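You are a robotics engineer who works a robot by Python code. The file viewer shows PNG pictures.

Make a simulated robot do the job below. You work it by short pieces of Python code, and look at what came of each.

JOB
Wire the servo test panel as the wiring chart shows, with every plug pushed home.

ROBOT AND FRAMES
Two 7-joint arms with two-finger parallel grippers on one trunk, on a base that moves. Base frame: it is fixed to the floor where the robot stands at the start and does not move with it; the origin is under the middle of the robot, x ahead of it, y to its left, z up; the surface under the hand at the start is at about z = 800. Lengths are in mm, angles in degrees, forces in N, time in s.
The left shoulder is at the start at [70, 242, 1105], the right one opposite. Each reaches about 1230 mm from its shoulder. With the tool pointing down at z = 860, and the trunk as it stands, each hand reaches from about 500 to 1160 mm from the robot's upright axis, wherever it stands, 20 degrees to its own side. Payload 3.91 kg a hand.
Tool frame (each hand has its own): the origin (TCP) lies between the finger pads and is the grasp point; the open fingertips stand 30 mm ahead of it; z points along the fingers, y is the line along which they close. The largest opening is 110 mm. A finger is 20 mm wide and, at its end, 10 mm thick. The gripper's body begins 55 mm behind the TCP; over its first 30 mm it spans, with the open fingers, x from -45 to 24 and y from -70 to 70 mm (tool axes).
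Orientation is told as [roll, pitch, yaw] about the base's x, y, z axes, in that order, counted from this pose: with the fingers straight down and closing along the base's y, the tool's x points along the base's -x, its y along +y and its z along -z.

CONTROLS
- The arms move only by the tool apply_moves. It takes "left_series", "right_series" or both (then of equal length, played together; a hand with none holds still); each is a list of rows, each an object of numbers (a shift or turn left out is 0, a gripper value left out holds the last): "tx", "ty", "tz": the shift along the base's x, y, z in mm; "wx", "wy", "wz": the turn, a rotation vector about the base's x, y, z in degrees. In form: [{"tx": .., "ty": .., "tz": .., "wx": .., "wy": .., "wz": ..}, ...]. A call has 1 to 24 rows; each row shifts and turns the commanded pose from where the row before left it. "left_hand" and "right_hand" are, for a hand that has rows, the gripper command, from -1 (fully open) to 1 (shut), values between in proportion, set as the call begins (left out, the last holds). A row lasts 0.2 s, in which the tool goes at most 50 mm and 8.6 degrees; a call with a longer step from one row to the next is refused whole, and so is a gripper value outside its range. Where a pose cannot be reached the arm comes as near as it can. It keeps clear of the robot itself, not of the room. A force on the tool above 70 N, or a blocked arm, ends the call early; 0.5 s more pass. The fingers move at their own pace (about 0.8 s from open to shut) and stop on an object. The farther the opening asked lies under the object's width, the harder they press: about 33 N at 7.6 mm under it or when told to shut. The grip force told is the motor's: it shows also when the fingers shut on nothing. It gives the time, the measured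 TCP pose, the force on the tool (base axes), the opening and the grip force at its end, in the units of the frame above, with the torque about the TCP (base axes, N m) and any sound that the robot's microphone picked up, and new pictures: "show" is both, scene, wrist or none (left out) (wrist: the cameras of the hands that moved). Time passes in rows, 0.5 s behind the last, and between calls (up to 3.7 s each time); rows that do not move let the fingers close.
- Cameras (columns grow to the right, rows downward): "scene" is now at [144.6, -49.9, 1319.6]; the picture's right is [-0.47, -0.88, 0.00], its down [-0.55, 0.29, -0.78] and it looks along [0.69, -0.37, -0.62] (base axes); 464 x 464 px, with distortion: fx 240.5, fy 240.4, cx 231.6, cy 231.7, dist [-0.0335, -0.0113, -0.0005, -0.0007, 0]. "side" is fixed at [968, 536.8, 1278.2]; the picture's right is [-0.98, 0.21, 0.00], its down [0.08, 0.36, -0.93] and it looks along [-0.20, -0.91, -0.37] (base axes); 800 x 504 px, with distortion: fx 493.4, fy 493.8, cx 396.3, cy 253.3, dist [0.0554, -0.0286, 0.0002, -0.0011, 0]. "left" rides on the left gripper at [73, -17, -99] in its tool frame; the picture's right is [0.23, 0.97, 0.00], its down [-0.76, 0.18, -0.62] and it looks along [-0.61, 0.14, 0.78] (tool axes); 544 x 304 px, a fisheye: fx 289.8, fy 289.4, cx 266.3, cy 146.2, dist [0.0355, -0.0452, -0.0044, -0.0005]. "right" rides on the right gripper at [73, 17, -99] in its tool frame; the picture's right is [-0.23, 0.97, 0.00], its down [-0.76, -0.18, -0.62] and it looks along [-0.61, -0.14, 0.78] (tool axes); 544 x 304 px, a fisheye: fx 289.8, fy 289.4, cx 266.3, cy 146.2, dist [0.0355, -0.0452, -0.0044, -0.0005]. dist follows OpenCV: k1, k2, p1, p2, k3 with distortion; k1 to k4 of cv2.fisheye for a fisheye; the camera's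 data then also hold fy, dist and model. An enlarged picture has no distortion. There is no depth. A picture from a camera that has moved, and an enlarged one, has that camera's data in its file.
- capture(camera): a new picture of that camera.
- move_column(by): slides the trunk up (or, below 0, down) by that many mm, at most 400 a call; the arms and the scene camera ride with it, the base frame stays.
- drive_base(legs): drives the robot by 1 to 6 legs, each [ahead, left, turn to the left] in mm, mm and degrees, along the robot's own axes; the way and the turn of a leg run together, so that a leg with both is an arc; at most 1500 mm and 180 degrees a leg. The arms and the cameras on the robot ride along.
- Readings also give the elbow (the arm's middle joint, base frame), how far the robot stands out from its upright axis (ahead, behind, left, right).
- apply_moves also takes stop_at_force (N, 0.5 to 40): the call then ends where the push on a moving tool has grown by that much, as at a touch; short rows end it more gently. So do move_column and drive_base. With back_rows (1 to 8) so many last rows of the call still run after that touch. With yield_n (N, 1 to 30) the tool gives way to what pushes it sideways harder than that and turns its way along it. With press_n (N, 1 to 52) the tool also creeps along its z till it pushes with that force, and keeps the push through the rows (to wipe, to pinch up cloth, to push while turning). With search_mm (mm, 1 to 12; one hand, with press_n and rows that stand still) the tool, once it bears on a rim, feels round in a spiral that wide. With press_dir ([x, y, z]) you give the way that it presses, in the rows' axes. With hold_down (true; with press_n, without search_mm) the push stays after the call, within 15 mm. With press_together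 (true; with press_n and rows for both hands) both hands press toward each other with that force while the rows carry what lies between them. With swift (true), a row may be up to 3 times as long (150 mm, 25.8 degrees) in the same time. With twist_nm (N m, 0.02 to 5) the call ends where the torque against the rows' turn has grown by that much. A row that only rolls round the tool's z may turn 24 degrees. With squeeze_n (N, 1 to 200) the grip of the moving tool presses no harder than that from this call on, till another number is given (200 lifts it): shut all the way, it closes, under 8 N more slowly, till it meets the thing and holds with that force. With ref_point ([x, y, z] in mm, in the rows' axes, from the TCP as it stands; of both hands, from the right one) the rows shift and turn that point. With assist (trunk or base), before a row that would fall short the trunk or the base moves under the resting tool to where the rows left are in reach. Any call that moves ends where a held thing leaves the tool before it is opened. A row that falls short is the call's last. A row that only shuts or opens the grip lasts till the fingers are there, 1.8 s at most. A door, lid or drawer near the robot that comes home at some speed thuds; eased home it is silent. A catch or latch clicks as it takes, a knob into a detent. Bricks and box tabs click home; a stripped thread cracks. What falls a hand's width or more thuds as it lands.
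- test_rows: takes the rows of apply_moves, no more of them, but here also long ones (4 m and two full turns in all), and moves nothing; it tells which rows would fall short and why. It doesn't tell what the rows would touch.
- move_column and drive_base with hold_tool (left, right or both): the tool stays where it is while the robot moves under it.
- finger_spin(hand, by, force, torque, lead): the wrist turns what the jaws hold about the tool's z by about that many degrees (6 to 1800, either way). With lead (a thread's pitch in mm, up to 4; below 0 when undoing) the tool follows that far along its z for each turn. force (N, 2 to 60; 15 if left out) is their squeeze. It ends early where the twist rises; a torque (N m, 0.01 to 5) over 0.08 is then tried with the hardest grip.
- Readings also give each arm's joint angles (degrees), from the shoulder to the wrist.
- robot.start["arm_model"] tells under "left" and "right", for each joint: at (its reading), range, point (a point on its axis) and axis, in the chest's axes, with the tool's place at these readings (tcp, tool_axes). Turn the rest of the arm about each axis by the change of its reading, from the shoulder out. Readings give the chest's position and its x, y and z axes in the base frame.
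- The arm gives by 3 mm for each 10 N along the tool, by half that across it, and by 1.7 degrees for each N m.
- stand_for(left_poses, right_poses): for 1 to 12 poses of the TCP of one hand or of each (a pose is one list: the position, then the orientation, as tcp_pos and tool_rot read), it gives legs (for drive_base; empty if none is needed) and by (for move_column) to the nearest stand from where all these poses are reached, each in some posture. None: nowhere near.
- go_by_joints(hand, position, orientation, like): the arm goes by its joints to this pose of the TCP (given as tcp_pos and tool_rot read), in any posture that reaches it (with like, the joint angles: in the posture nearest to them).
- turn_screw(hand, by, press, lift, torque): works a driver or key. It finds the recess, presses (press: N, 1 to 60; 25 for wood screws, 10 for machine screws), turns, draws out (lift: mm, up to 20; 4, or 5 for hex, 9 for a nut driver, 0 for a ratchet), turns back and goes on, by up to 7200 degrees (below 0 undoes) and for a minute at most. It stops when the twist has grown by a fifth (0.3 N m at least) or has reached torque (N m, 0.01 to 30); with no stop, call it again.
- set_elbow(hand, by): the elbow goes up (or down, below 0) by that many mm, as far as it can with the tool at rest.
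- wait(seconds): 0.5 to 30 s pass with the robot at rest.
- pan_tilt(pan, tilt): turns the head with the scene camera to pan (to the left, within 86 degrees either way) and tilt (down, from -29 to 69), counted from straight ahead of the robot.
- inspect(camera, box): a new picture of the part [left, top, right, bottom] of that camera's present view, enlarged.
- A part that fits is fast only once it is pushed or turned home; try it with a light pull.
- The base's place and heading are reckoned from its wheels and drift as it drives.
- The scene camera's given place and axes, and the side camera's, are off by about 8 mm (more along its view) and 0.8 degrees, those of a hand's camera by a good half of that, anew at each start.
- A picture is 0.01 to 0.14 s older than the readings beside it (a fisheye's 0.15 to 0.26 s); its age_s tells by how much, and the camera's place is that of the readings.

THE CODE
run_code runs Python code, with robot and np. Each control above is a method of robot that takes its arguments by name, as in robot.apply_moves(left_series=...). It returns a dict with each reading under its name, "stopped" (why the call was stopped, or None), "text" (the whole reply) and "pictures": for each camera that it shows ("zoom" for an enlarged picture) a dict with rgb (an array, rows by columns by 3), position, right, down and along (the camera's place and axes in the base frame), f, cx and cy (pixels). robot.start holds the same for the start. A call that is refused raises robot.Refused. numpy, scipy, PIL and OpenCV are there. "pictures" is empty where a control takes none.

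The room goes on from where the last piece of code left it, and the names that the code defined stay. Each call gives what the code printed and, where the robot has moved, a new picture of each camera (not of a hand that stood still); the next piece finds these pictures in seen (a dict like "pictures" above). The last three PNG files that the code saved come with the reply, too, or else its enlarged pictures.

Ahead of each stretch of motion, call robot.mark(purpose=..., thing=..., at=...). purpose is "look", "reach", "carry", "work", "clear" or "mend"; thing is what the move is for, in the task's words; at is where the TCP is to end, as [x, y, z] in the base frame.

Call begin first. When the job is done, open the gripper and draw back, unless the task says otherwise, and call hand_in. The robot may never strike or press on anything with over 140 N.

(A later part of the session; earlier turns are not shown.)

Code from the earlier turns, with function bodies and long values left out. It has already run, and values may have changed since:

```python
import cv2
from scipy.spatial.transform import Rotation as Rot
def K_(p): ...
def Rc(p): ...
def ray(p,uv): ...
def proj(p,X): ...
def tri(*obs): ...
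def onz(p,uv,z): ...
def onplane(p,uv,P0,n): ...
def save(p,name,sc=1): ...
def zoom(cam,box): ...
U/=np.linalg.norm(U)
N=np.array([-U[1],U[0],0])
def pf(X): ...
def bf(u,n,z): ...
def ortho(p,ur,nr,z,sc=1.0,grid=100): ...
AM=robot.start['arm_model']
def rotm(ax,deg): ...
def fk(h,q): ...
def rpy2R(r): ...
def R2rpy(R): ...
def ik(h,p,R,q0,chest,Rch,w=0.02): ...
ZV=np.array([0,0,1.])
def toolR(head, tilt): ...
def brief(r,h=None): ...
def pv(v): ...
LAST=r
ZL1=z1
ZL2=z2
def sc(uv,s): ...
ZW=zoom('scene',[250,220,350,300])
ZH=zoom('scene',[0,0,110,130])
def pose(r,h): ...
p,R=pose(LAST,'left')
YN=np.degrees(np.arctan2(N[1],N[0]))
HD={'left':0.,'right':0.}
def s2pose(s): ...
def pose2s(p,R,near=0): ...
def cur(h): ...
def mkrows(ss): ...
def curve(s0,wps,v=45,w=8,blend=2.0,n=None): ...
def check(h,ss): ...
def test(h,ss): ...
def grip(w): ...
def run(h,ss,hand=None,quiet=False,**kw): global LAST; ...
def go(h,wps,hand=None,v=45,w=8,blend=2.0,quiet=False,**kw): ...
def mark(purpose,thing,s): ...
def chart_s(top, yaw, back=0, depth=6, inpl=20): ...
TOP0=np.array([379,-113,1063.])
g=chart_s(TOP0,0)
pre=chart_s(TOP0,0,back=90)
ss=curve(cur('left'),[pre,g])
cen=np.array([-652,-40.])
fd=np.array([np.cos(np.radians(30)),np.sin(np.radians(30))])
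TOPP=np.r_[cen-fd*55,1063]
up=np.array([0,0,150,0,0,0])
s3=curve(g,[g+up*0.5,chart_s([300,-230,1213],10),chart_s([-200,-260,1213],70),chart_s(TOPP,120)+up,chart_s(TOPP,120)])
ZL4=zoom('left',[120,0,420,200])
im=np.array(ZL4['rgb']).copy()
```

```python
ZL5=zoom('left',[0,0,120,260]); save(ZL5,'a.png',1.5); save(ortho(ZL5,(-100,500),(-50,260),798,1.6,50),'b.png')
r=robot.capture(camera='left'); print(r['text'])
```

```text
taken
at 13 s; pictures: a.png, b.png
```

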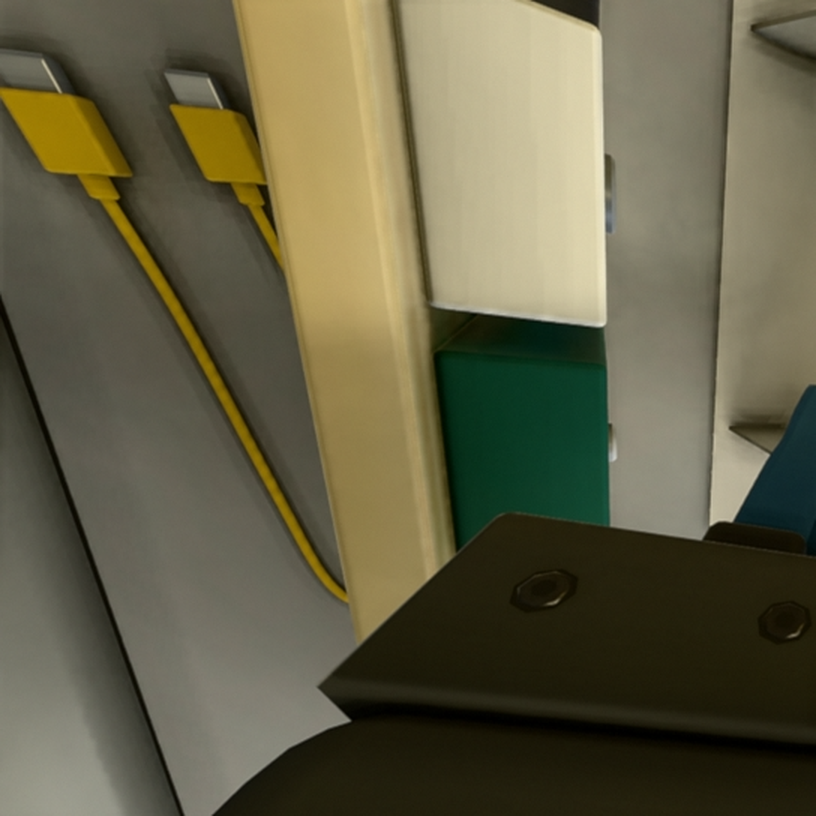

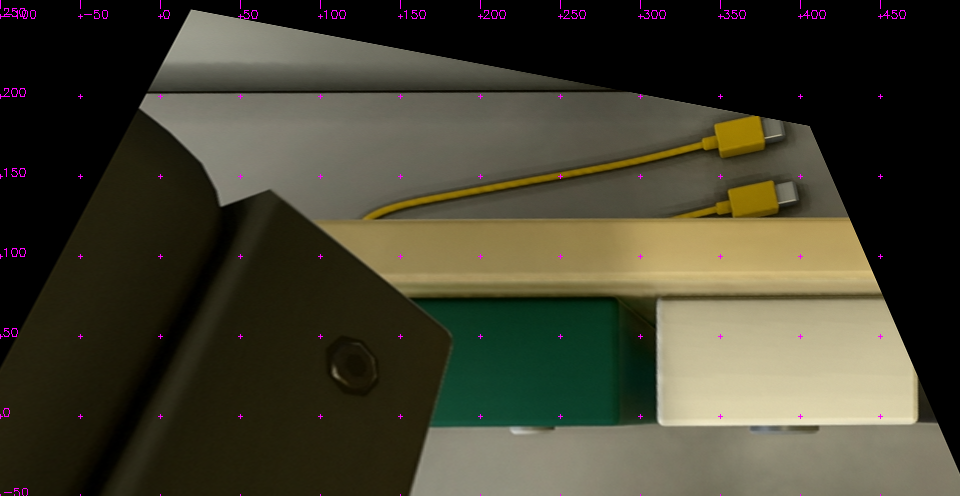

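```python
def still(h,n=2,hand=None,quiet=False,**kw):
    global LAST
    a={h+'_series':[{} for _ in range(n)]}
    if hand is not None: a[h+'_hand']=hand
    LAST=robot.apply_moves(**a,**kw)
    if not quiet: brief(LAST,h)
    return LAST
r=go('left',[g+np.array([0,-1,0,0,0,0])],v=25)
r=still('left',1,hand=1)
mark('carry','wiring chart',chart_s(TOPP,120))
r=go('left',[cur('left')+np.array([0,-4,25,0,0,0])],v=5,blend=1,stop_at_force=20)
```

```text
t=14.4 stopped=None
 left: pf=[ 379.4 -117.9 1056.9] rot=[31.6, 17.0, 66.8] F(unz)=[ 0.2  0.2 -0.3] T=[0.02, 0.0, 0.0] w=49.6 gf=0.0 q=[  90   -7 -100   61  -50   75  -25]
 left joints allow a turn about the tool's z of: [150.0, -220.0]
t=15.1 stopped=None
 left: pf=[ 379.1 -118.8 1057.1] rot=[31.4, 17.0, 66.9] F(unz)=[-0.2  0.1 -0.3] T=[0.1, -0.07, -0.02] w=2.9 gf=33.4 q=[  90   -6 -100   61  -50   75  -25]
 left_mean force: [0.16, -0.12, -0.15]
 right_mean force: [0.19, 0.13, 0.09]
 left joints allow a turn about the tool's z of: [150.0, -220.0]
t=16.8 stopped=None
 left: pf=[ 379.4 -123.3 1082.9] rot=[31.7, 17.1, 67.1] F(unz)=[ 0.6 -1.1 -3.2] T=[-0.1, -0.12, -0.02] w=2.9 gf=32.9 q=[ 91  -6 -98  63 -50  76 -24]
 left joints allow a turn about the tool's z of: [150.0, -220.0]
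at 17 s; pictures: scene, left, side
```

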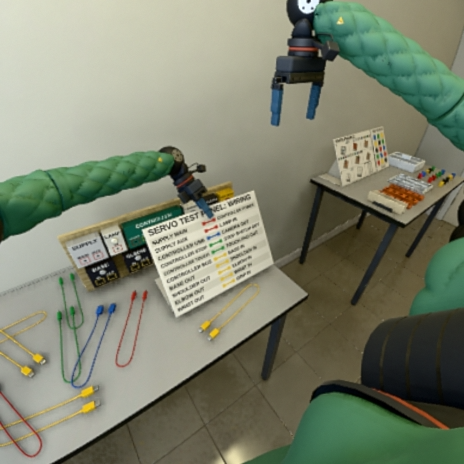

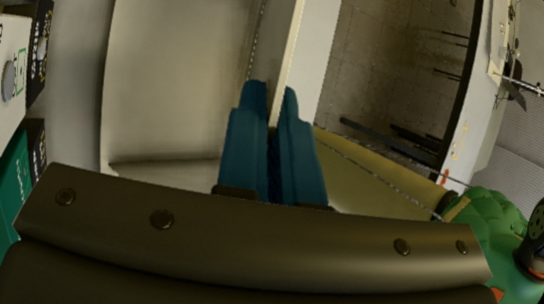

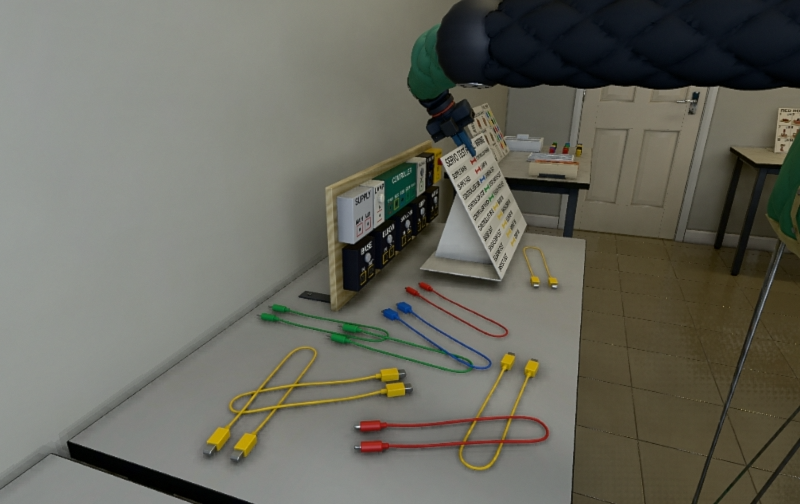

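```python
cen=np.array([-645,-55.]); TOPP=np.r_[cen-fd*55,1063]
pg,Rg=s2pose(np.array([379.1,-118.8,1057.1,100.1,-17.0,31.4]))
cor=[Rg.T@(bf(u,n,795)-pg) for u in(165,594) for n in(-266,-72)]
wp=[chart_s([360,-150,1150],0),chart_s([-150,-260,1160],45),chart_s([-520,-170,1160],105),chart_s(TOPP+[0,0,70],120),np.r_[chart_s(TOPP+[0,0,30],120),20]]
ss=curve(cur('left'),wp,v=42,w=7,blend=3); print(len(ss))
for s in ss[::3]:
    p,R=s2pose(s); print([pf(p+R@c).round().astype(int).tolist() for c in cor])
check('left',ss)
```

```text
34
[[166, -272, 821], [166, -78, 820], [595, -271, 822], [595, -77, 821]]
[[144, -299, 864], [140, -105, 864], [573, -290, 866], [569, -96, 865]]
[[63, -361, 884], [29, -170, 884], [485, -284, 886], [451, -94, 886]]
[[-22, -418, 887], [-91, -237, 886], [379, -264, 889], [309, -83, 888]]
[[-101, -468, 889], [-204, -303, 889], [263, -241, 891], [161, -76, 891]]
[[-175, -507, 891], [-308, -366, 891], [138, -214, 893], [5, -72, 893]]
[[-219, -496, 892], [-387, -401, 892], [-8, -123, 894], [-176, -27, 894]]
[[-254, -443, 892], [-445, -410, 892], [-182, -20, 894], [-373, 13, 894]]
[[-304, -361, 892], [-495, -394, 891], [-376, 61, 893], [-567, 29, 893]]
[[-381, -269, 879], [-561, -342, 879], [-544, 128, 881], [-723, 55, 881]]
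[[-450, -196, 852], [-619, -292, 852], [-662, 177, 854], [-831, 81, 854]]
[[-455, -191, 825], [-623, -288, 825], [-671, 180, 827], [-839, 83, 827]]
 ik worst 0.0 min [  90   -7 -117   60  -78   47  -24] max [113  85 -98 124 -49  76  41] elbow end [-757. -675. 1326.]
at 17 s; pictures: none, as the robot has not moved
```

```python
r=run('left',ss)
robot.mark(purpose='look',thing='wiring chart',at=r['left_tcp_pos'])
r=robot.pan_tilt(pan=15,tilt=42); LAST=r
save(zoom('scene',[60,60,280,280]),'a.png',2)
```

```text
t=25.5 stopped=None
 left: pf=[-690.1  -80.7 1089.3] rot=[31.4, 17.2, -173.1] F(unz)=[ 0.4  0.1 -4. ] T=[0.19, 0.0, -0.01] w=2.9 gf=33.1 q=[ 106   81 -114   90  -75   48   37]
 left joints allow a turn about the tool's z of: [210.0, -130.0]
at 27 s; pictures: scene, left, side, a.png
```

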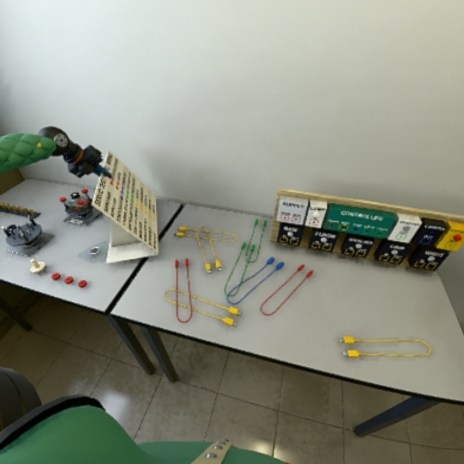

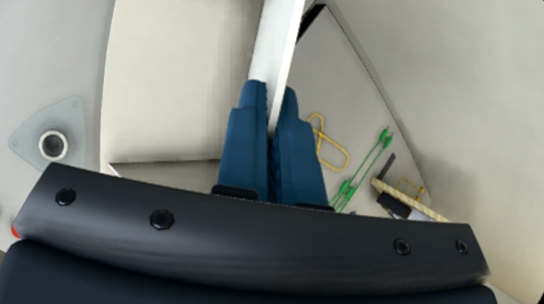

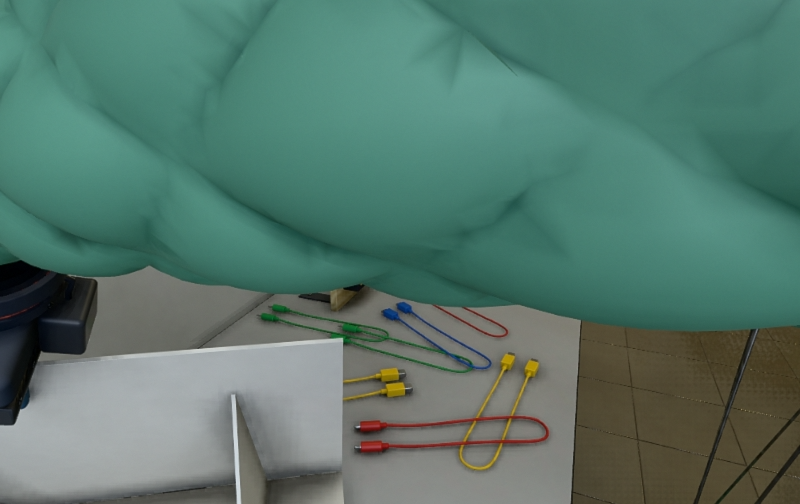

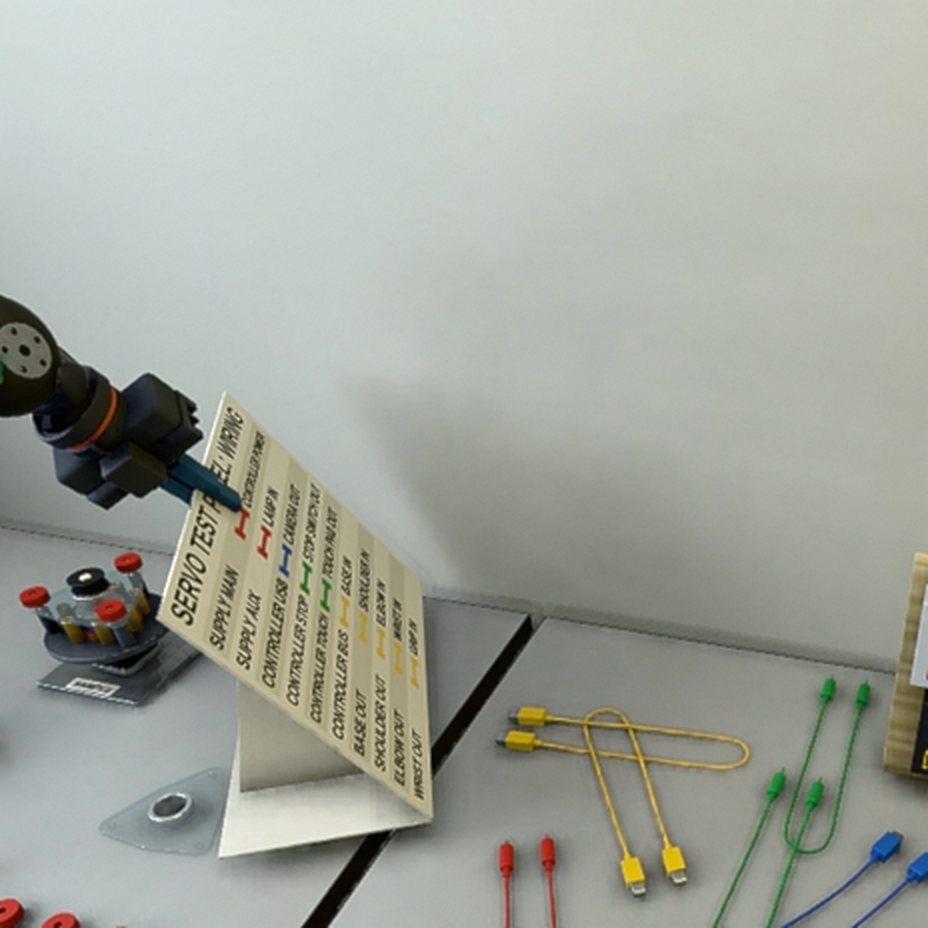

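```python
s=cur('left'); mark('carry','wiring chart',s+np.array([0,0,-32,0,0,0]))
r=go('left',[np.r_[s+np.array([0,0,-22,0,0,0]),6],np.r_[s+np.array([0,0,-38,0,0,0]),2]],blend=1,stop_at_force=4)
```

```text
t=30.0 stopped=stopped in row 12 (left hand): the force on the tool changed by as much as was asked; the commanded pose now lies on the row's line, as far along as the tool got
 left: pf=[-690.4  -79.4 1057.1] rot=[31.5, 17.1, -173.1] F(unz)=[ 0.3 -0.5 -2.4] T=[0.11, 0.02, 0.03] w=2.9 gf=33.1 q=[ 103   81 -114   89  -74   44   36]
 left joints allow a turn about the tool's z of: [210.0, -130.0]
 stopped in row 12 (left hand): the force on the tool changed by as much as was asked; the commanded pose now lies on the row's line, as far along as the tool got
at 30 s; pictures: scene, left, side
```

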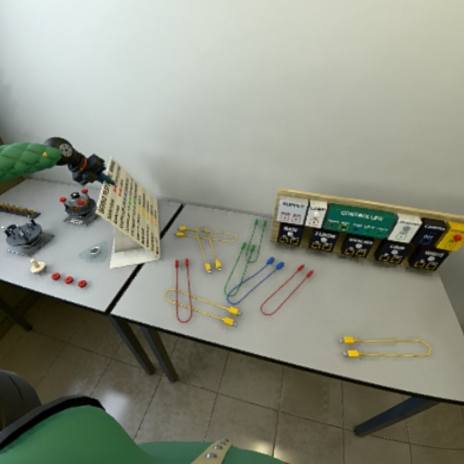

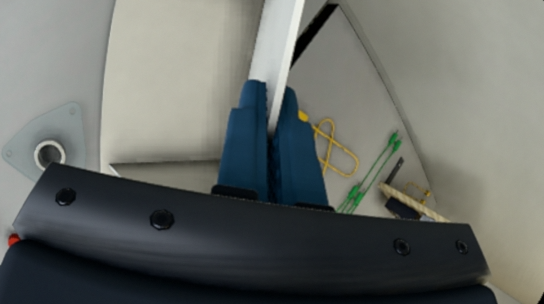

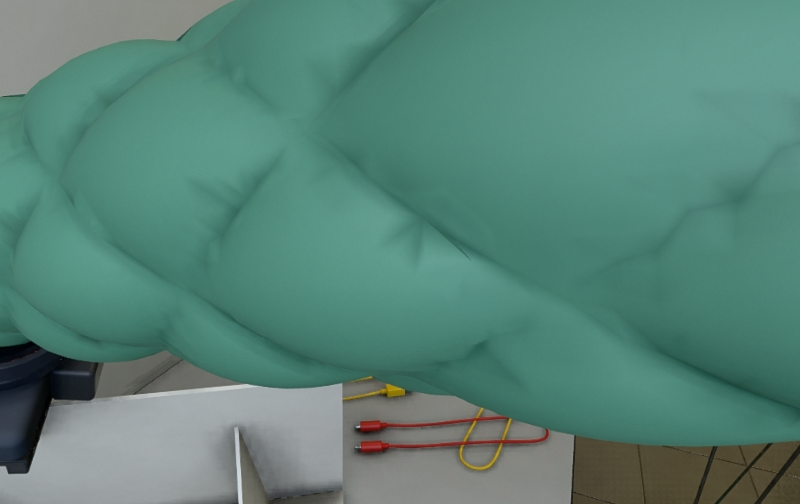

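```python
PARK=cur('left'); p,R=s2pose(PARK)
def along(s,d): p,R=s2pose(s); s2=np.array(s,float); s2[:3]=pf(p+R[:,2]*d); return s2
end=np.array([-380,-330,1230,90,25,0.])
mark('clear','wiring chart',end)
r=still('left',2,hand=grip(40),quiet=True)
r=go('left',[np.r_[along(PARK,-70),25],along(PARK,-110)+np.array([0,0,30,0,0,0]),np.r_[-560,-300,1240,140,5,15],end])
ZP=zoom('scene',[265,170,464,290]); save(ZP,'a.png',2)
save(zoom('side',[600,150,800,504]),'b.png'); save(zoom('right',[400,0,544,100]),'c.png')
```

```text
t=38.5 stopped=None
 left: pf=[-379.  -331.4 1229.9] rot=[0.0, -24.8, 57.1] F(unz)=[ 0.5 -0.  -0.1] T=[-0.01, 0.0, 0.01] w=39.6 gf=0.1 q=[ 116   70 -105  134  -90  113  -29]
 left joints allow a turn about the tool's z of: [140.0, -200.0]
at 39 s; pictures: scene, left, side, a.png, b.png, c.png
```

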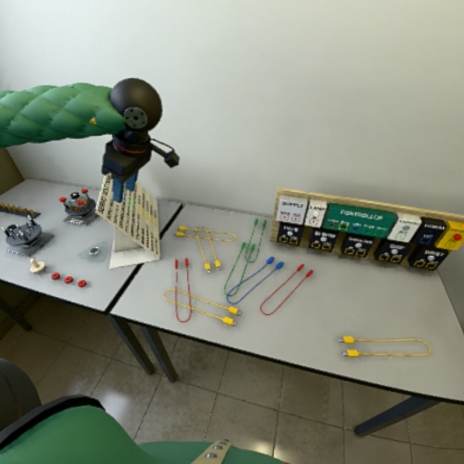

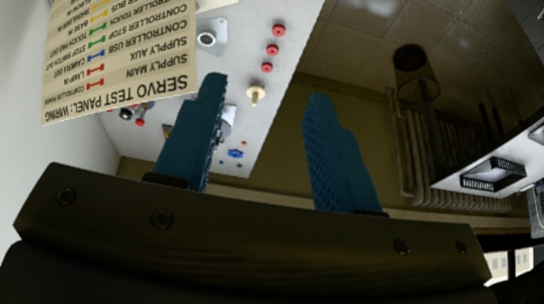

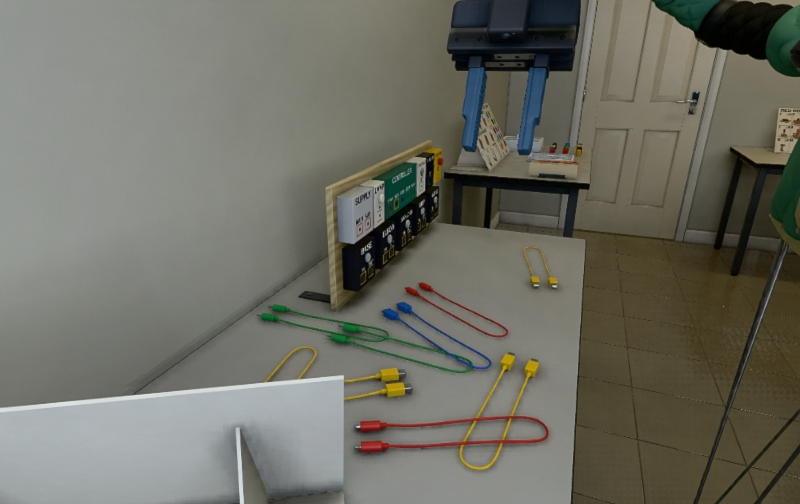

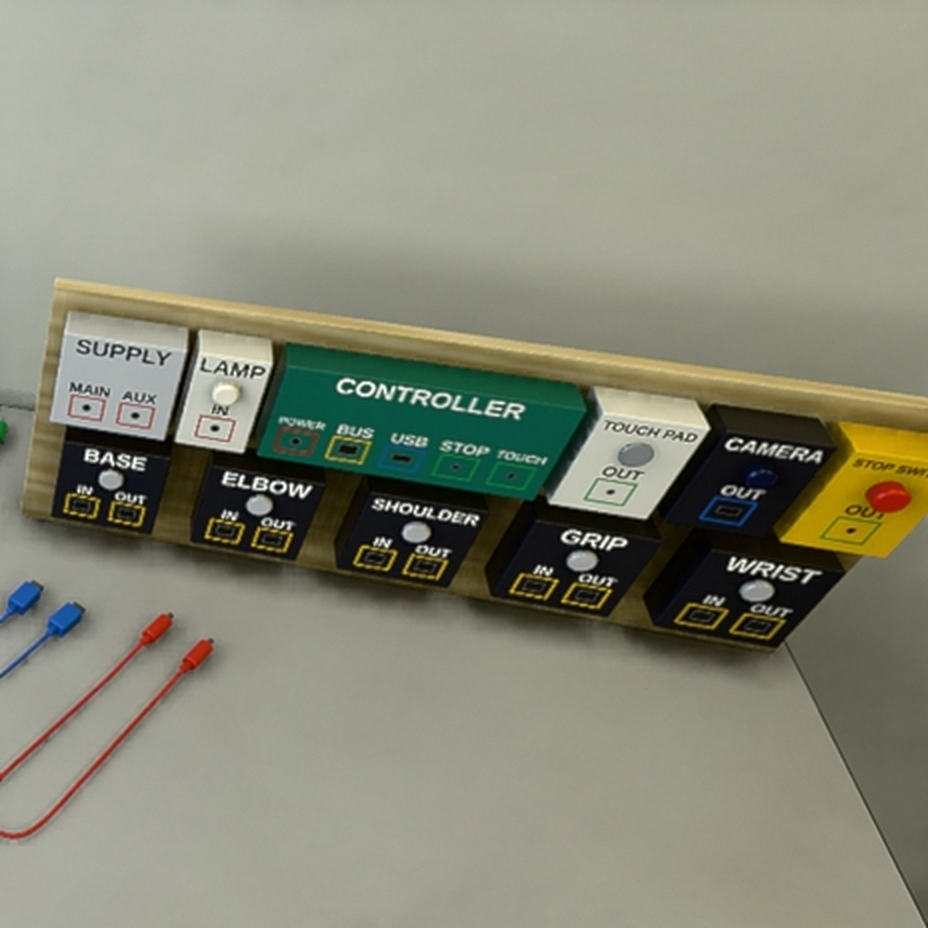

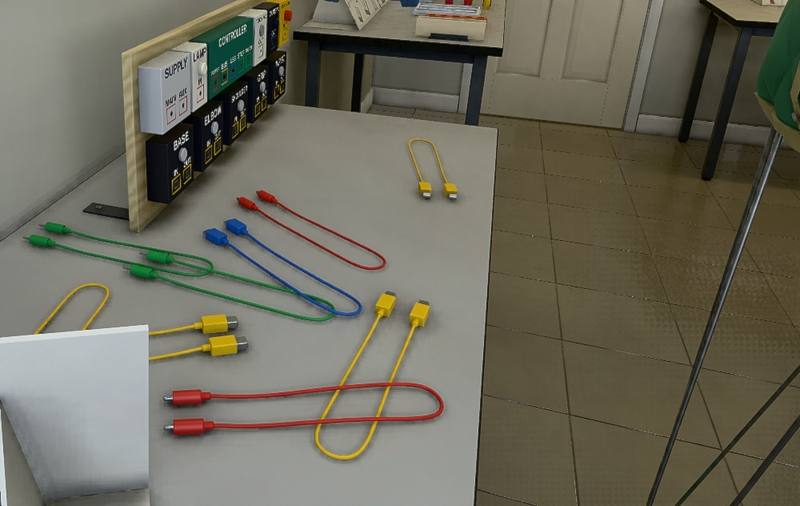

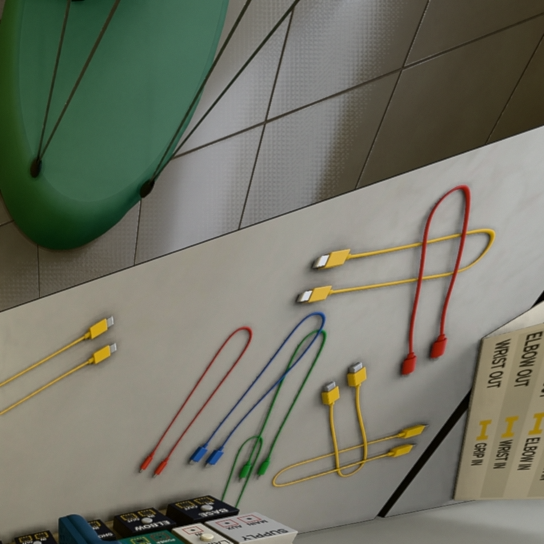

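```python
zq=zoom('right',[400,0,544,100]); sd=seen['side']
for uu in(-120,-50,50):
    print(uu,[pf(onplane(sd,uv,bf(uu,0,0),U)).round() for uv in[(783,250),(740,375),(695,503),(770,210)]])
for z in(200,300,400): print(z,[pf(onz(zq,uv,z)).round() for uv in[(37,168),(148,187),(60,250)]])
print('base',pf([*LAST['robot x, y, heading'][:2],0]), pf(LAST['chest position']))
def swivel_set(h,s,ch,Rch):
    p,R=s2pose(s); out=[]
    rg=np.array(AM[h]['range']); rs=np.random.RandomState(0)
    for i in range(40):
        q0=np.array(LAST[h+'_joint angles'])+rs.randn(7)*45
        q,e1,e2=ik(h,p,R,q0,ch,Rch)
        if e1+e2<1:
            P=fk(h,q)[2]; E=pf(ch+Rch@P[3]);W=pf(ch+Rch@P[5]); out.append((q,E,W))
    return out
def clear_board(E,W):
    t=np.linspace(0,1,60)[:,None];X=W+(E-W)*t
    d=np.maximum(np.maximum([-62,26,790]-X,X-[598,42,1060]),0); return np.linalg.norm(d,axis=1).min()
Rch=np.array(LAST['chest axes']).T
for dn,dz in[(100,190),(140,190),(170,190)]:
    ch=np.array(LAST['chest position'])+N*dn+ZV*dz
    for s in([175,128,827,-90,0,0],[175,128,827,-90,0,-4]):
        o=swivel_set('right',np.array(s,float),ch,Rch); o.sort(key=lambda x:-clear_board(x[1],x[2]))
        print(dn,dz,s)
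        for q,E,W in o[:1]+o[len(o)//2:len(o)//2+1]: print('  ',q.round(),E.round(),W.round(),round(clear_board(E,W)))
```

```text
-120 [array([-120., -651., 1048.]), array([-120., -645.,  858.]), array([-120., -635.,  614.]), array([-120., -625., 1098.])]
-50 [array([ -50., -674., 1026.]), array([ -50., -668.,  818.]), array([ -50., -657.,  550.]), array([ -50., -647., 1081.])]
50 [array([  50., -708.,  995.]), array([  50., -701.,  761.]), array([  50., -688.,  460.]), array([  50., -677., 1057.])]
200 [array([ 197., -747.,  200.]), array([-103., -646.,  200.]), array([ 135., -585.,  200.])]
300 [array([ 222., -718.,  300.]), array([ -55., -625.,  300.]), array([ 164., -569.,  300.])]
400 [array([ 247., -690.,  400.]), array([  -8., -605.,  400.]), array([ 194., -553.,  400.])]
base [  10.3 -868.5    0. ] [  10.8 -858.9 1305. ]
100 190 [175, 128, 827, -90, 0, 0]
   [  80.   13. -141.   55.  -62.   42.  -56.] [ 343. -178. 1375.] [ 175.  128. 1017.] 37
   [  75.   17. -127.   55.  -77.   49.  -52.] [ 378. -195. 1341.] [ 175.  128. 1017.] 31
100 190 [175, 128, 827, -90, 0, -4]
   [  79.   11. -142.   51.  -55.   46.  -61.] [ 330. -177. 1370.] [ 175.  141. 1017.] 45
   [  74.   16. -125.   51.  -74.   53.  -57.] [ 369. -196. 1331.] [ 175.  141. 1017.] 36
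140 190 [175, 128, 827, -90, 0, 0]
   [  82.   15. -142.   63.  -67.   39.  -49.] [ 363. -138. 1397.] [ 175.  128. 1017.] 46
   [  77.   19. -130.   63.  -80.   45.  -46.] [ 401. -155. 1362.] [ 175.  128. 1017.] 39
140 190 [175, 128, 827, -90, 0, -4]
   [  81.   14. -141.   61.  -62.   43.  -54.] [ 360. -139. 1388.] [ 175.  141. 1017.] 53
   [  76.   19. -127.   61.  -77.   51.  -50.] [ 399. -159. 1349.] [ 175.  141. 1017.] 45
170 190 [175, 128, 827, -90, 0, 0]
   [  83.   16. -143.   69.  -72.   37.  -43.] [ 378. -109. 1408.] [ 175.  128. 1017.] 51
   [  79.   21. -131.   69.  -83.   44.  -41.] [ 416. -127. 1374.] [ 175.  128. 1017.] 45
170 190 [175, 128, 827, -90, 0, -4]
   [  82.   16. -141.   67.  -67.   42.  -48.] [ 377. -111. 1399.] [ 175.  141. 1017.] 59
   [  77.   21. -129.   67.  -79.   48.  -45.] [ 414. -129. 1364.] [ 175.  141. 1017.] 52
at 39 s; pictures: 067_zoom.png
```

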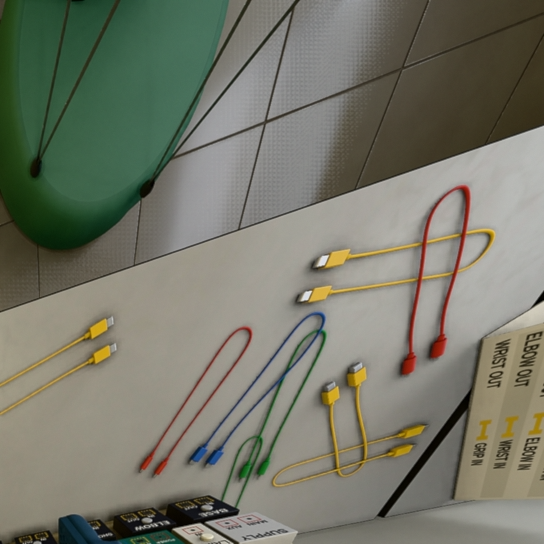

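```python
def joints(h,r=None):
    r=r or LAST; ch=np.array(r['chest position']);Rch=np.array(r['chest axes']).T
    t,R,P,A=fk(h,r[h+'_joint angles']); X=ch+P@Rch.T; X+= np.array(r[h+'_tcp_pos'])-(ch+Rch@t); return X
z=zoom('scene',[0,60,190,210]); J=joints('left'); W=J[5];E=J[3]; d=(E-W)/np.linalg.norm(E-W)
im=np.array(z['rgb']).copy(); im=cv2.resize(im,None,fx=2,fy=2,interpolation=cv2.INTER_CUBIC)
for t in(0,50,100,150,200,250):
    c=W+d*t; v=c-z['position']; s=np.cross(v,d); s/=np.linalg.norm(s)
    for rr in(-50,-40,-30,0,30,40,50):
        cv2.circle(im,tuple(int(x*2) for x in proj(z,c+s*rr)),2,(255,0,255) if rr else (255,255,0),-1)
save(im,'a.png'); print(pf(W),pf(E))
```

```text
[-299.8 -332.5 1402.5] [-727.3 -592.2 1385.9]
at 39 s; pictures: a.png
```

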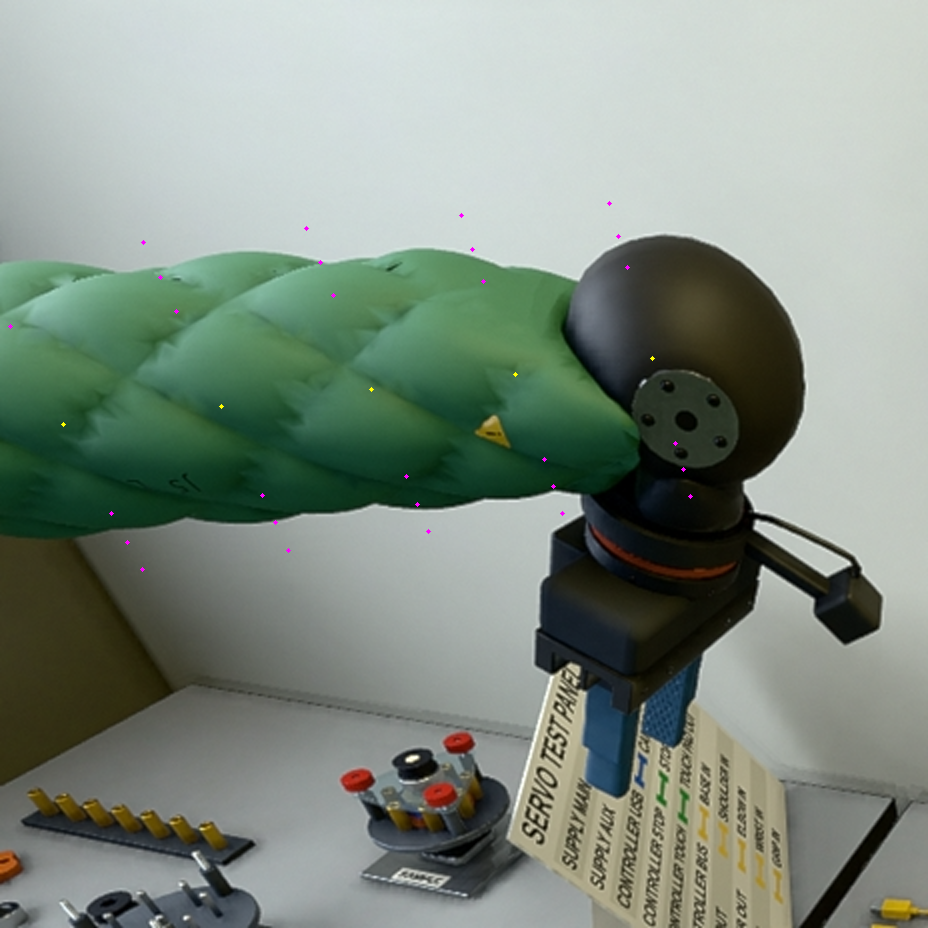

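```python
def stand(bu,bn,hd,zc):
    Rch=rotm(ZV,YN+hd)@rotm([0,1,0],0.5); return bf(bu,bn,zc)+Rch@np.array([10,-1,0]),Rch
def best_swivel(h,s,ch,Rch):
    p,R=s2pose(s); q=np.array(LAST[h+'_joint angles'],float); res=[]
    for q3 in(-100,-120,-135,-146):
      for q5 in(-60,):
        q0=q.copy();q0[:]=[85,40,q3,70,q5,45,-50]
        rg=AM[h]['range'][2]; AM[h]['range'][2]=[q3-1.01,q3+1.01]
        qq,e1,e2=ik(h,p,R,q0,ch,Rch); AM[h]['range'][2]=rg
        if e1+e2<1.5:
            P=fk(h,qq)[2]; E=pf(ch+Rch@P[3]);W=pf(ch+Rch@P[5]); res.append((round(clear_board(E,W)),qq.round().astype(int).tolist(),E.round().astype(int).tolist()))
    return res
for tilt in(0,25,30):
  s=np.array([372,134,797,-90,tilt,-3.]); s=along(s,-31)
  for bu,hd in[(10,20),(150,20),(150,35),(300,35),(150,50),(0,35)]:
    a=np.radians(hd); bn=-478-max(230*np.cos(a)+120*np.sin(a),250*np.cos(a))
    ch,Rch=stand(bu,bn,hd,1494); r_=best_swivel('right',s,ch,Rch)
    print(tilt,bu,round(bn),hd,[x[0] for x in r_],max(r_) if r_ else None)
```

```text
0 10 -735 20 [40, 51, 59, 65] (65, [84, 51, -146, 71, -63, 35, -64], [475, -118, 1430])
0 150 -735 20 [43, 56, 65, 70] (70, [85, 42, -146, 74, -67, 35, -50], [537, -82, 1432])
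0 150 -735 35 [58, 66, 72, 76] (76, [85, 63, -146, 81, -74, 32, -45], [540, -54, 1445])
0 300 -735 35 [61, 72, 78, 82] (82, [86, 51, -146, 81, -75, 33, -34], [584, -17, 1441])
0 150 -718 50 [76, 78, 79, 81] (81, [84, 83, -146, 87, -81, 30, -42], [534, -29, 1458])
0 0 -735 35 [56, 61, 65, 69] (69, [83, 72, -146, 76, -66, 32, -64], [465, -98, 1445])
25 10 -735 20 [30, 43, 53, 59] (59, [83, 44, -146, 71, -90, 52, -35], [415, -91, 1416])
25 150 -735 20 [32, 49, 58, 64] (64, [83, 34, -146, 71, -86, 55, -28], [464, -63, 1413])
25 150 -735 35 [50, 61, 68, 73] (73, [84, 54, -146, 79, -92, 53, -23], [464, -26, 1429])
25 300 -735 35 [52, 66, 73, 77] (77, [84, 41, -146, 76, -85, 55, -19], [498, -5, 1421])
25 150 -718 50 [70, 75, 78, 81] (81, [82, 74, -146, 87, -99, 51, -18], [458, 9, 1444])
25 0 -735 35 [47, 55, 61, 66] (66, [82, 65, -146, 78, -96, 49, -31], [408, -65, 1433])
30 10 -735 20 [24, 39, 50, 56] (56, [82, 42, -146, 70, -93, 56, -32], [401, -87, 1409])
30 150 -735 20 [27, 44, 55, 61] (61, [82, 32, -146, 70, -88, 59, -26], [448, -62, 1404])
30 150 -735 35 [46, 58, 66, 71] (71, [83, 52, -146, 78, -94, 57, -21], [447, -22, 1422])
30 300 -735 35 [48, 62, 70, 74] (74, [83, 39, -146, 74, -85, 60, -17], [480, -5, 1413])
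30 150 -718 50 [68, 73, 77, 80] (80, [81, 72, -146, 86, -100, 55, -16], [438, 16, 1438])
30 0 -735 35 [43, 52, 59, 64] (64, [81, 63, -146, 77, -98, 53, -28], [392, -58, 1427])
at 39 s; pictures: none, as the robot has not moved
```

```python
robot.mark(purpose='reach',thing='yellow cable behind the panel',at=[float(x) for x in bf(357,134,824).round()])
r=robot.move_column(by=185)
r=robot.drive_base(legs=[[54.6,-184.6,50]]); LAST=r; HD['left']+=50;HD['right']+=50
brief(r); print(pf([*r['robot x, y, heading'][:2],0]),r['robot x, y, heading'],r['chest position'],pf(r['right_elbow']))
```

```text
t=44.5 stopped=None
 left: pf=[-508.  -692.7 1414.9] rot=[0.0, -24.8, 106.8] F(unz)=[-0.6 -0.  -0.1] T=[-0.01, 0.0, 0.02] w=39.6 gf=0.1 q=[ 116   70 -106  134  -90  112  -29]
 right: pf=[  63.4   26.4 1589.8] rot=[0.1, 0.1, 16.7] F(unz)=[-0.1 -1.   0.4] T=[0.03, 0.03, 0.02] w=110.1 gf=0.0 q=[ 121   80  -90  114  -72  116 -142]
[ 158.7 -738.4    0. ] [133.6, -126.4, 16.6] [143.9, -120.8, 1489.8] [ 514.2  -35.3 1556.5]
at 44 s; pictures: scene, right, left, side
```

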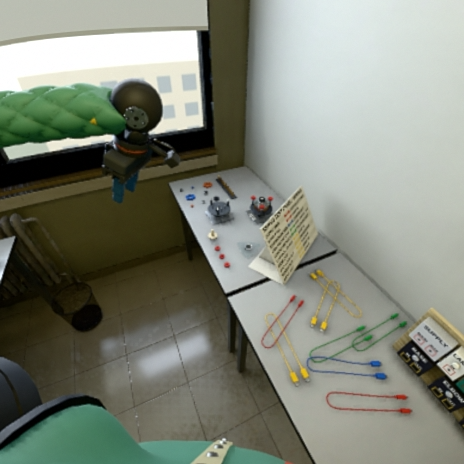

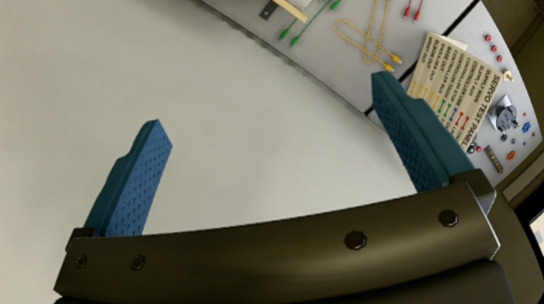

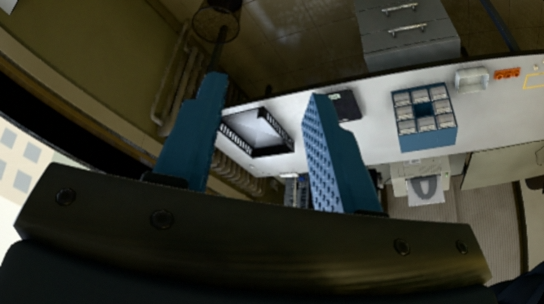

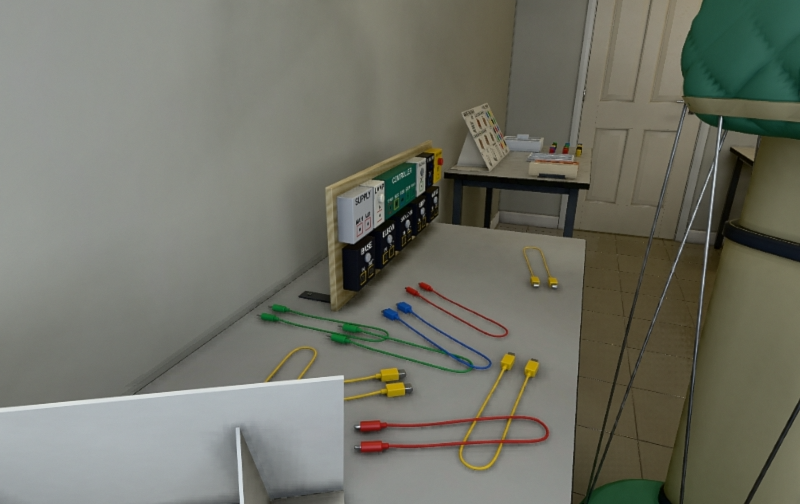

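```python
GE=along(np.array([372,134,797,-90,30,0.]),-31); mark('reach','yellow cable behind the panel',GE)
ss=curve(cur('right'),[np.array([300,70,1250,-75,26,0]),np.array([345,115,1125,-90,30,0])],blend=3); check('right',ss); test('right',ss)
r=run('right',ss,hand=grip(40))
J=joints('right'); print(pf(J[3]),pf(J[5]))
ZR2=zoom('right',[150,0,390,200]); save(ZR2,'a.png',1.5)
ZR3=zoom('right',[60,0,480,220]); save(ortho(ZR3,(100,650),(-50,260),800,1.7,50),'b.png')
```

```text
ik worst 0.0 min [ 107   80 -127  110 -115   99 -144] max [126 105 -96 128 -72 114 -27] elbow end [ 649. -141. 1451.]
 test: every row is in reach
t=50.3 stopped=None
 right: pf=[ 344.   110.2 1124.7] rot=[-0.2, -30.0, -123.1] F(unz)=[ 0.6  0.2 -0.2] T=[-0.03, 0.03, 0.02] w=40.0 gf=0.0 q=[  97  101 -118  112 -113   98  -26]
 right joints allow a turn about the tool's z of: [200.0, -140.0]
[ 651.  -138.8 1455.9] [ 249.4  109.5 1289.5]
at 50 s; pictures: scene, right, side, a.png, b.png
```

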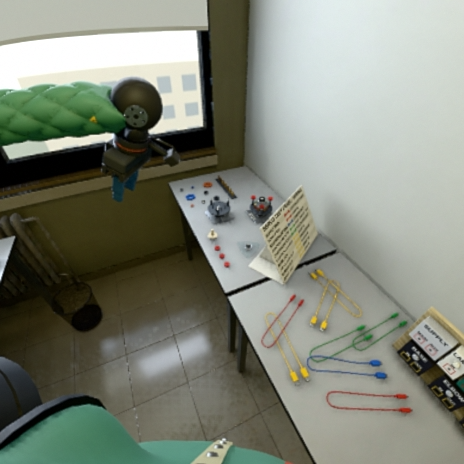

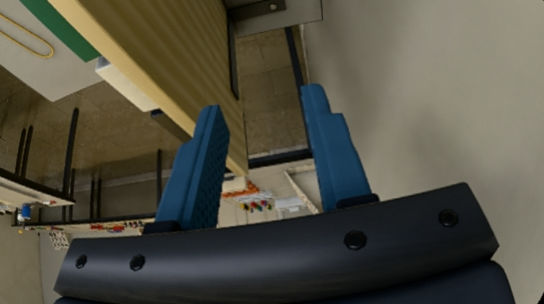

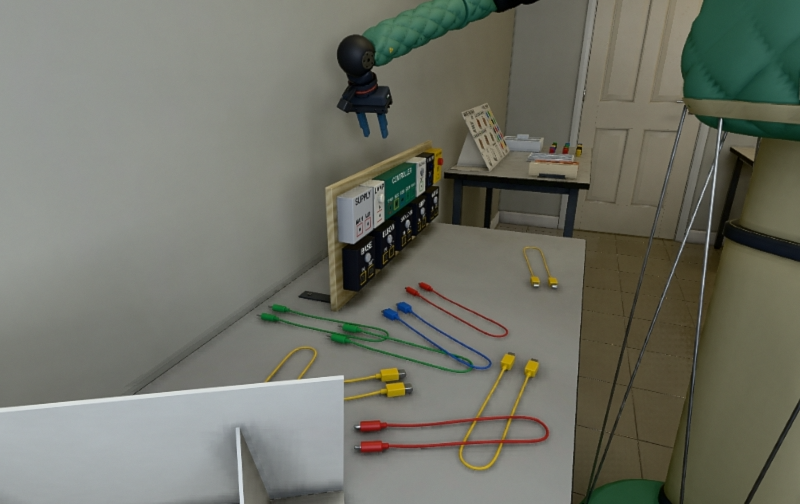

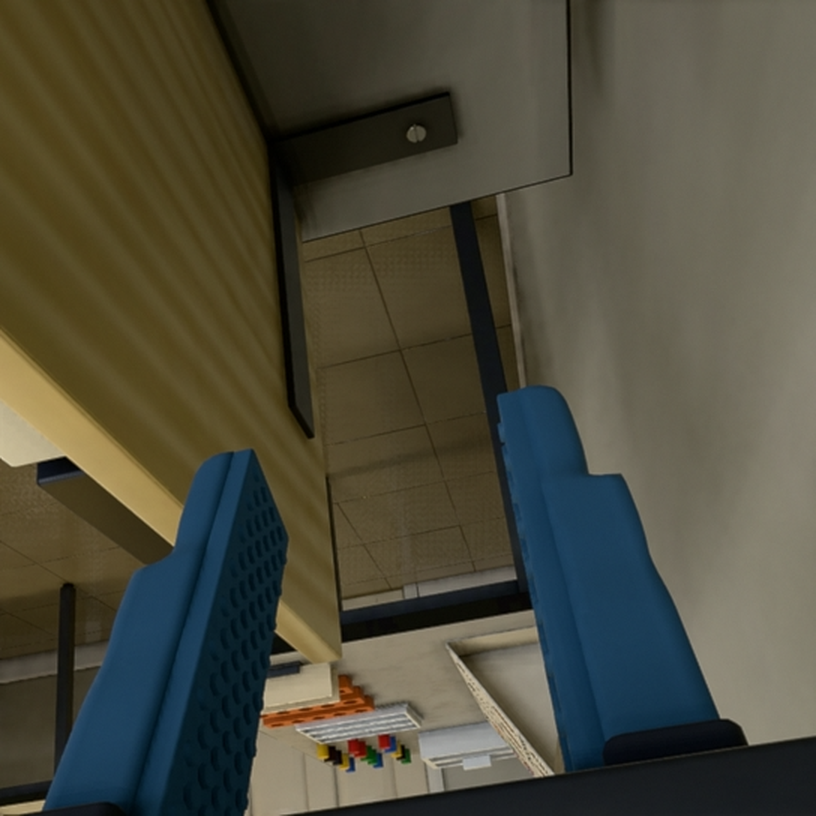

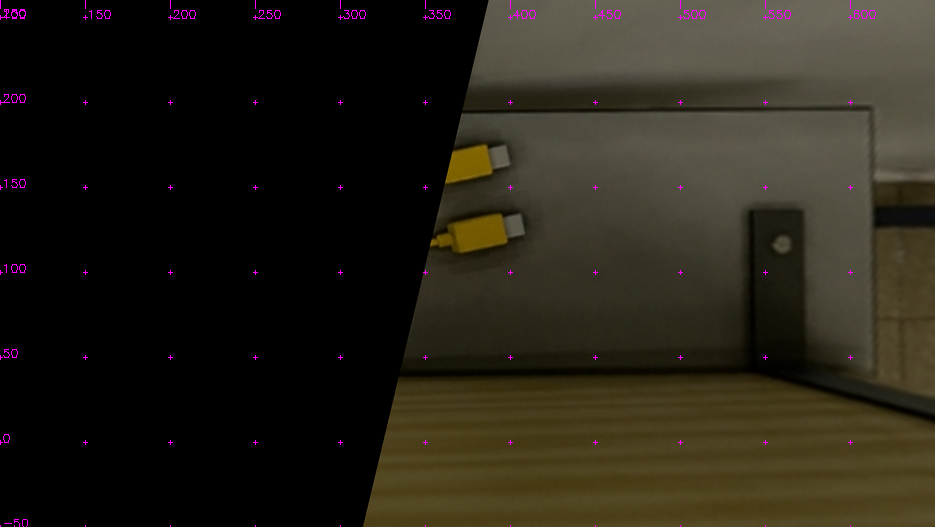

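```python
def drawtool(z,h,r=None,s=1.5):
    r=r or LAST; p,R=pose(r,h); w=r[h+'_width']/2
    im=cv2.resize(np.array(z['rgb']),None,fx=s,fy=s,interpolation=cv2.INTER_CUBIC)
    for sg in(-1,1):
        for pt in[(10,w,30),(-10,w,30),(10,w+10,30),(10,w,0),(10,w+14.5,1),(10,w,-40)]:
            uv=proj(z,p+R@np.array([pt[0],sg*pt[1],pt[2]])); cv2.circle(im,tuple(int((x+.5)*s) for x in uv),3,(255,0,255),-1)
    return im
save(drawtool(ZR2,'right'),'a.png')
def clr(h,ss):
    ch=np.array(LAST['chest position']);Rch=np.array(LAST['chest axes']).T; q=np.array(LAST[h+'_joint angles']);o=[]
    for s in ss:
        q,e1,e2=ik(h,*s2pose(s),q,ch,Rch);P=fk(h,q)[2];o.append(round(clear_board(pf(ch+Rch@P[3]),pf(ch+Rch@P[5]))))
    print(o,q.round(),pf(ch+Rch@P[3]))
GE=along(np.array([380,122,797,-89,30,-1.]),-31); PE=GE+np.array([-12,0,62,0,0,0])
ss=curve(cur('right'),[PE],v=30,blend=3); clr('right',np.vstack([ss,[GE]]))
r=run('right',ss)
J=joints('right'); print(pf(J[3]),pf(J[5]),clear_board(pf(J[3]),pf(J[5])))
ZR4=zoom('right',[170,0,370,160]); save(drawtool(ZR4,'right'),'b.png'); save(ortho(ZR4,(300,480),(30,220),809,4,10),'c.png')
```

```text
[239, 234, 220, 198, 171, 145, 122, 101, 87, 78, 74, 72, 56] [  76.   75. -137.   86. -105.   58.  -16.] [ 472.5  -18.6 1423.1]
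t=53.0 stopped=None
 right: pf=[353.3 124.6 887.9] rot=[-0.9, -30.1, -122.4] F(unz)=[0.2 0.5 0.2] T=[0.0, -0.03, 0.01] w=40.0 gf=0.0 q=[  77   83 -127   94 -110   68  -18]
 right joints allow a turn about the tool's z of: [190.0, -150.0]
[ 530.3  -42.  1438.8] [ 258.9  125.1 1052.8] 73.50322006232155
at 53 s; pictures: scene, right, side, a.png, b.png, c.png
```

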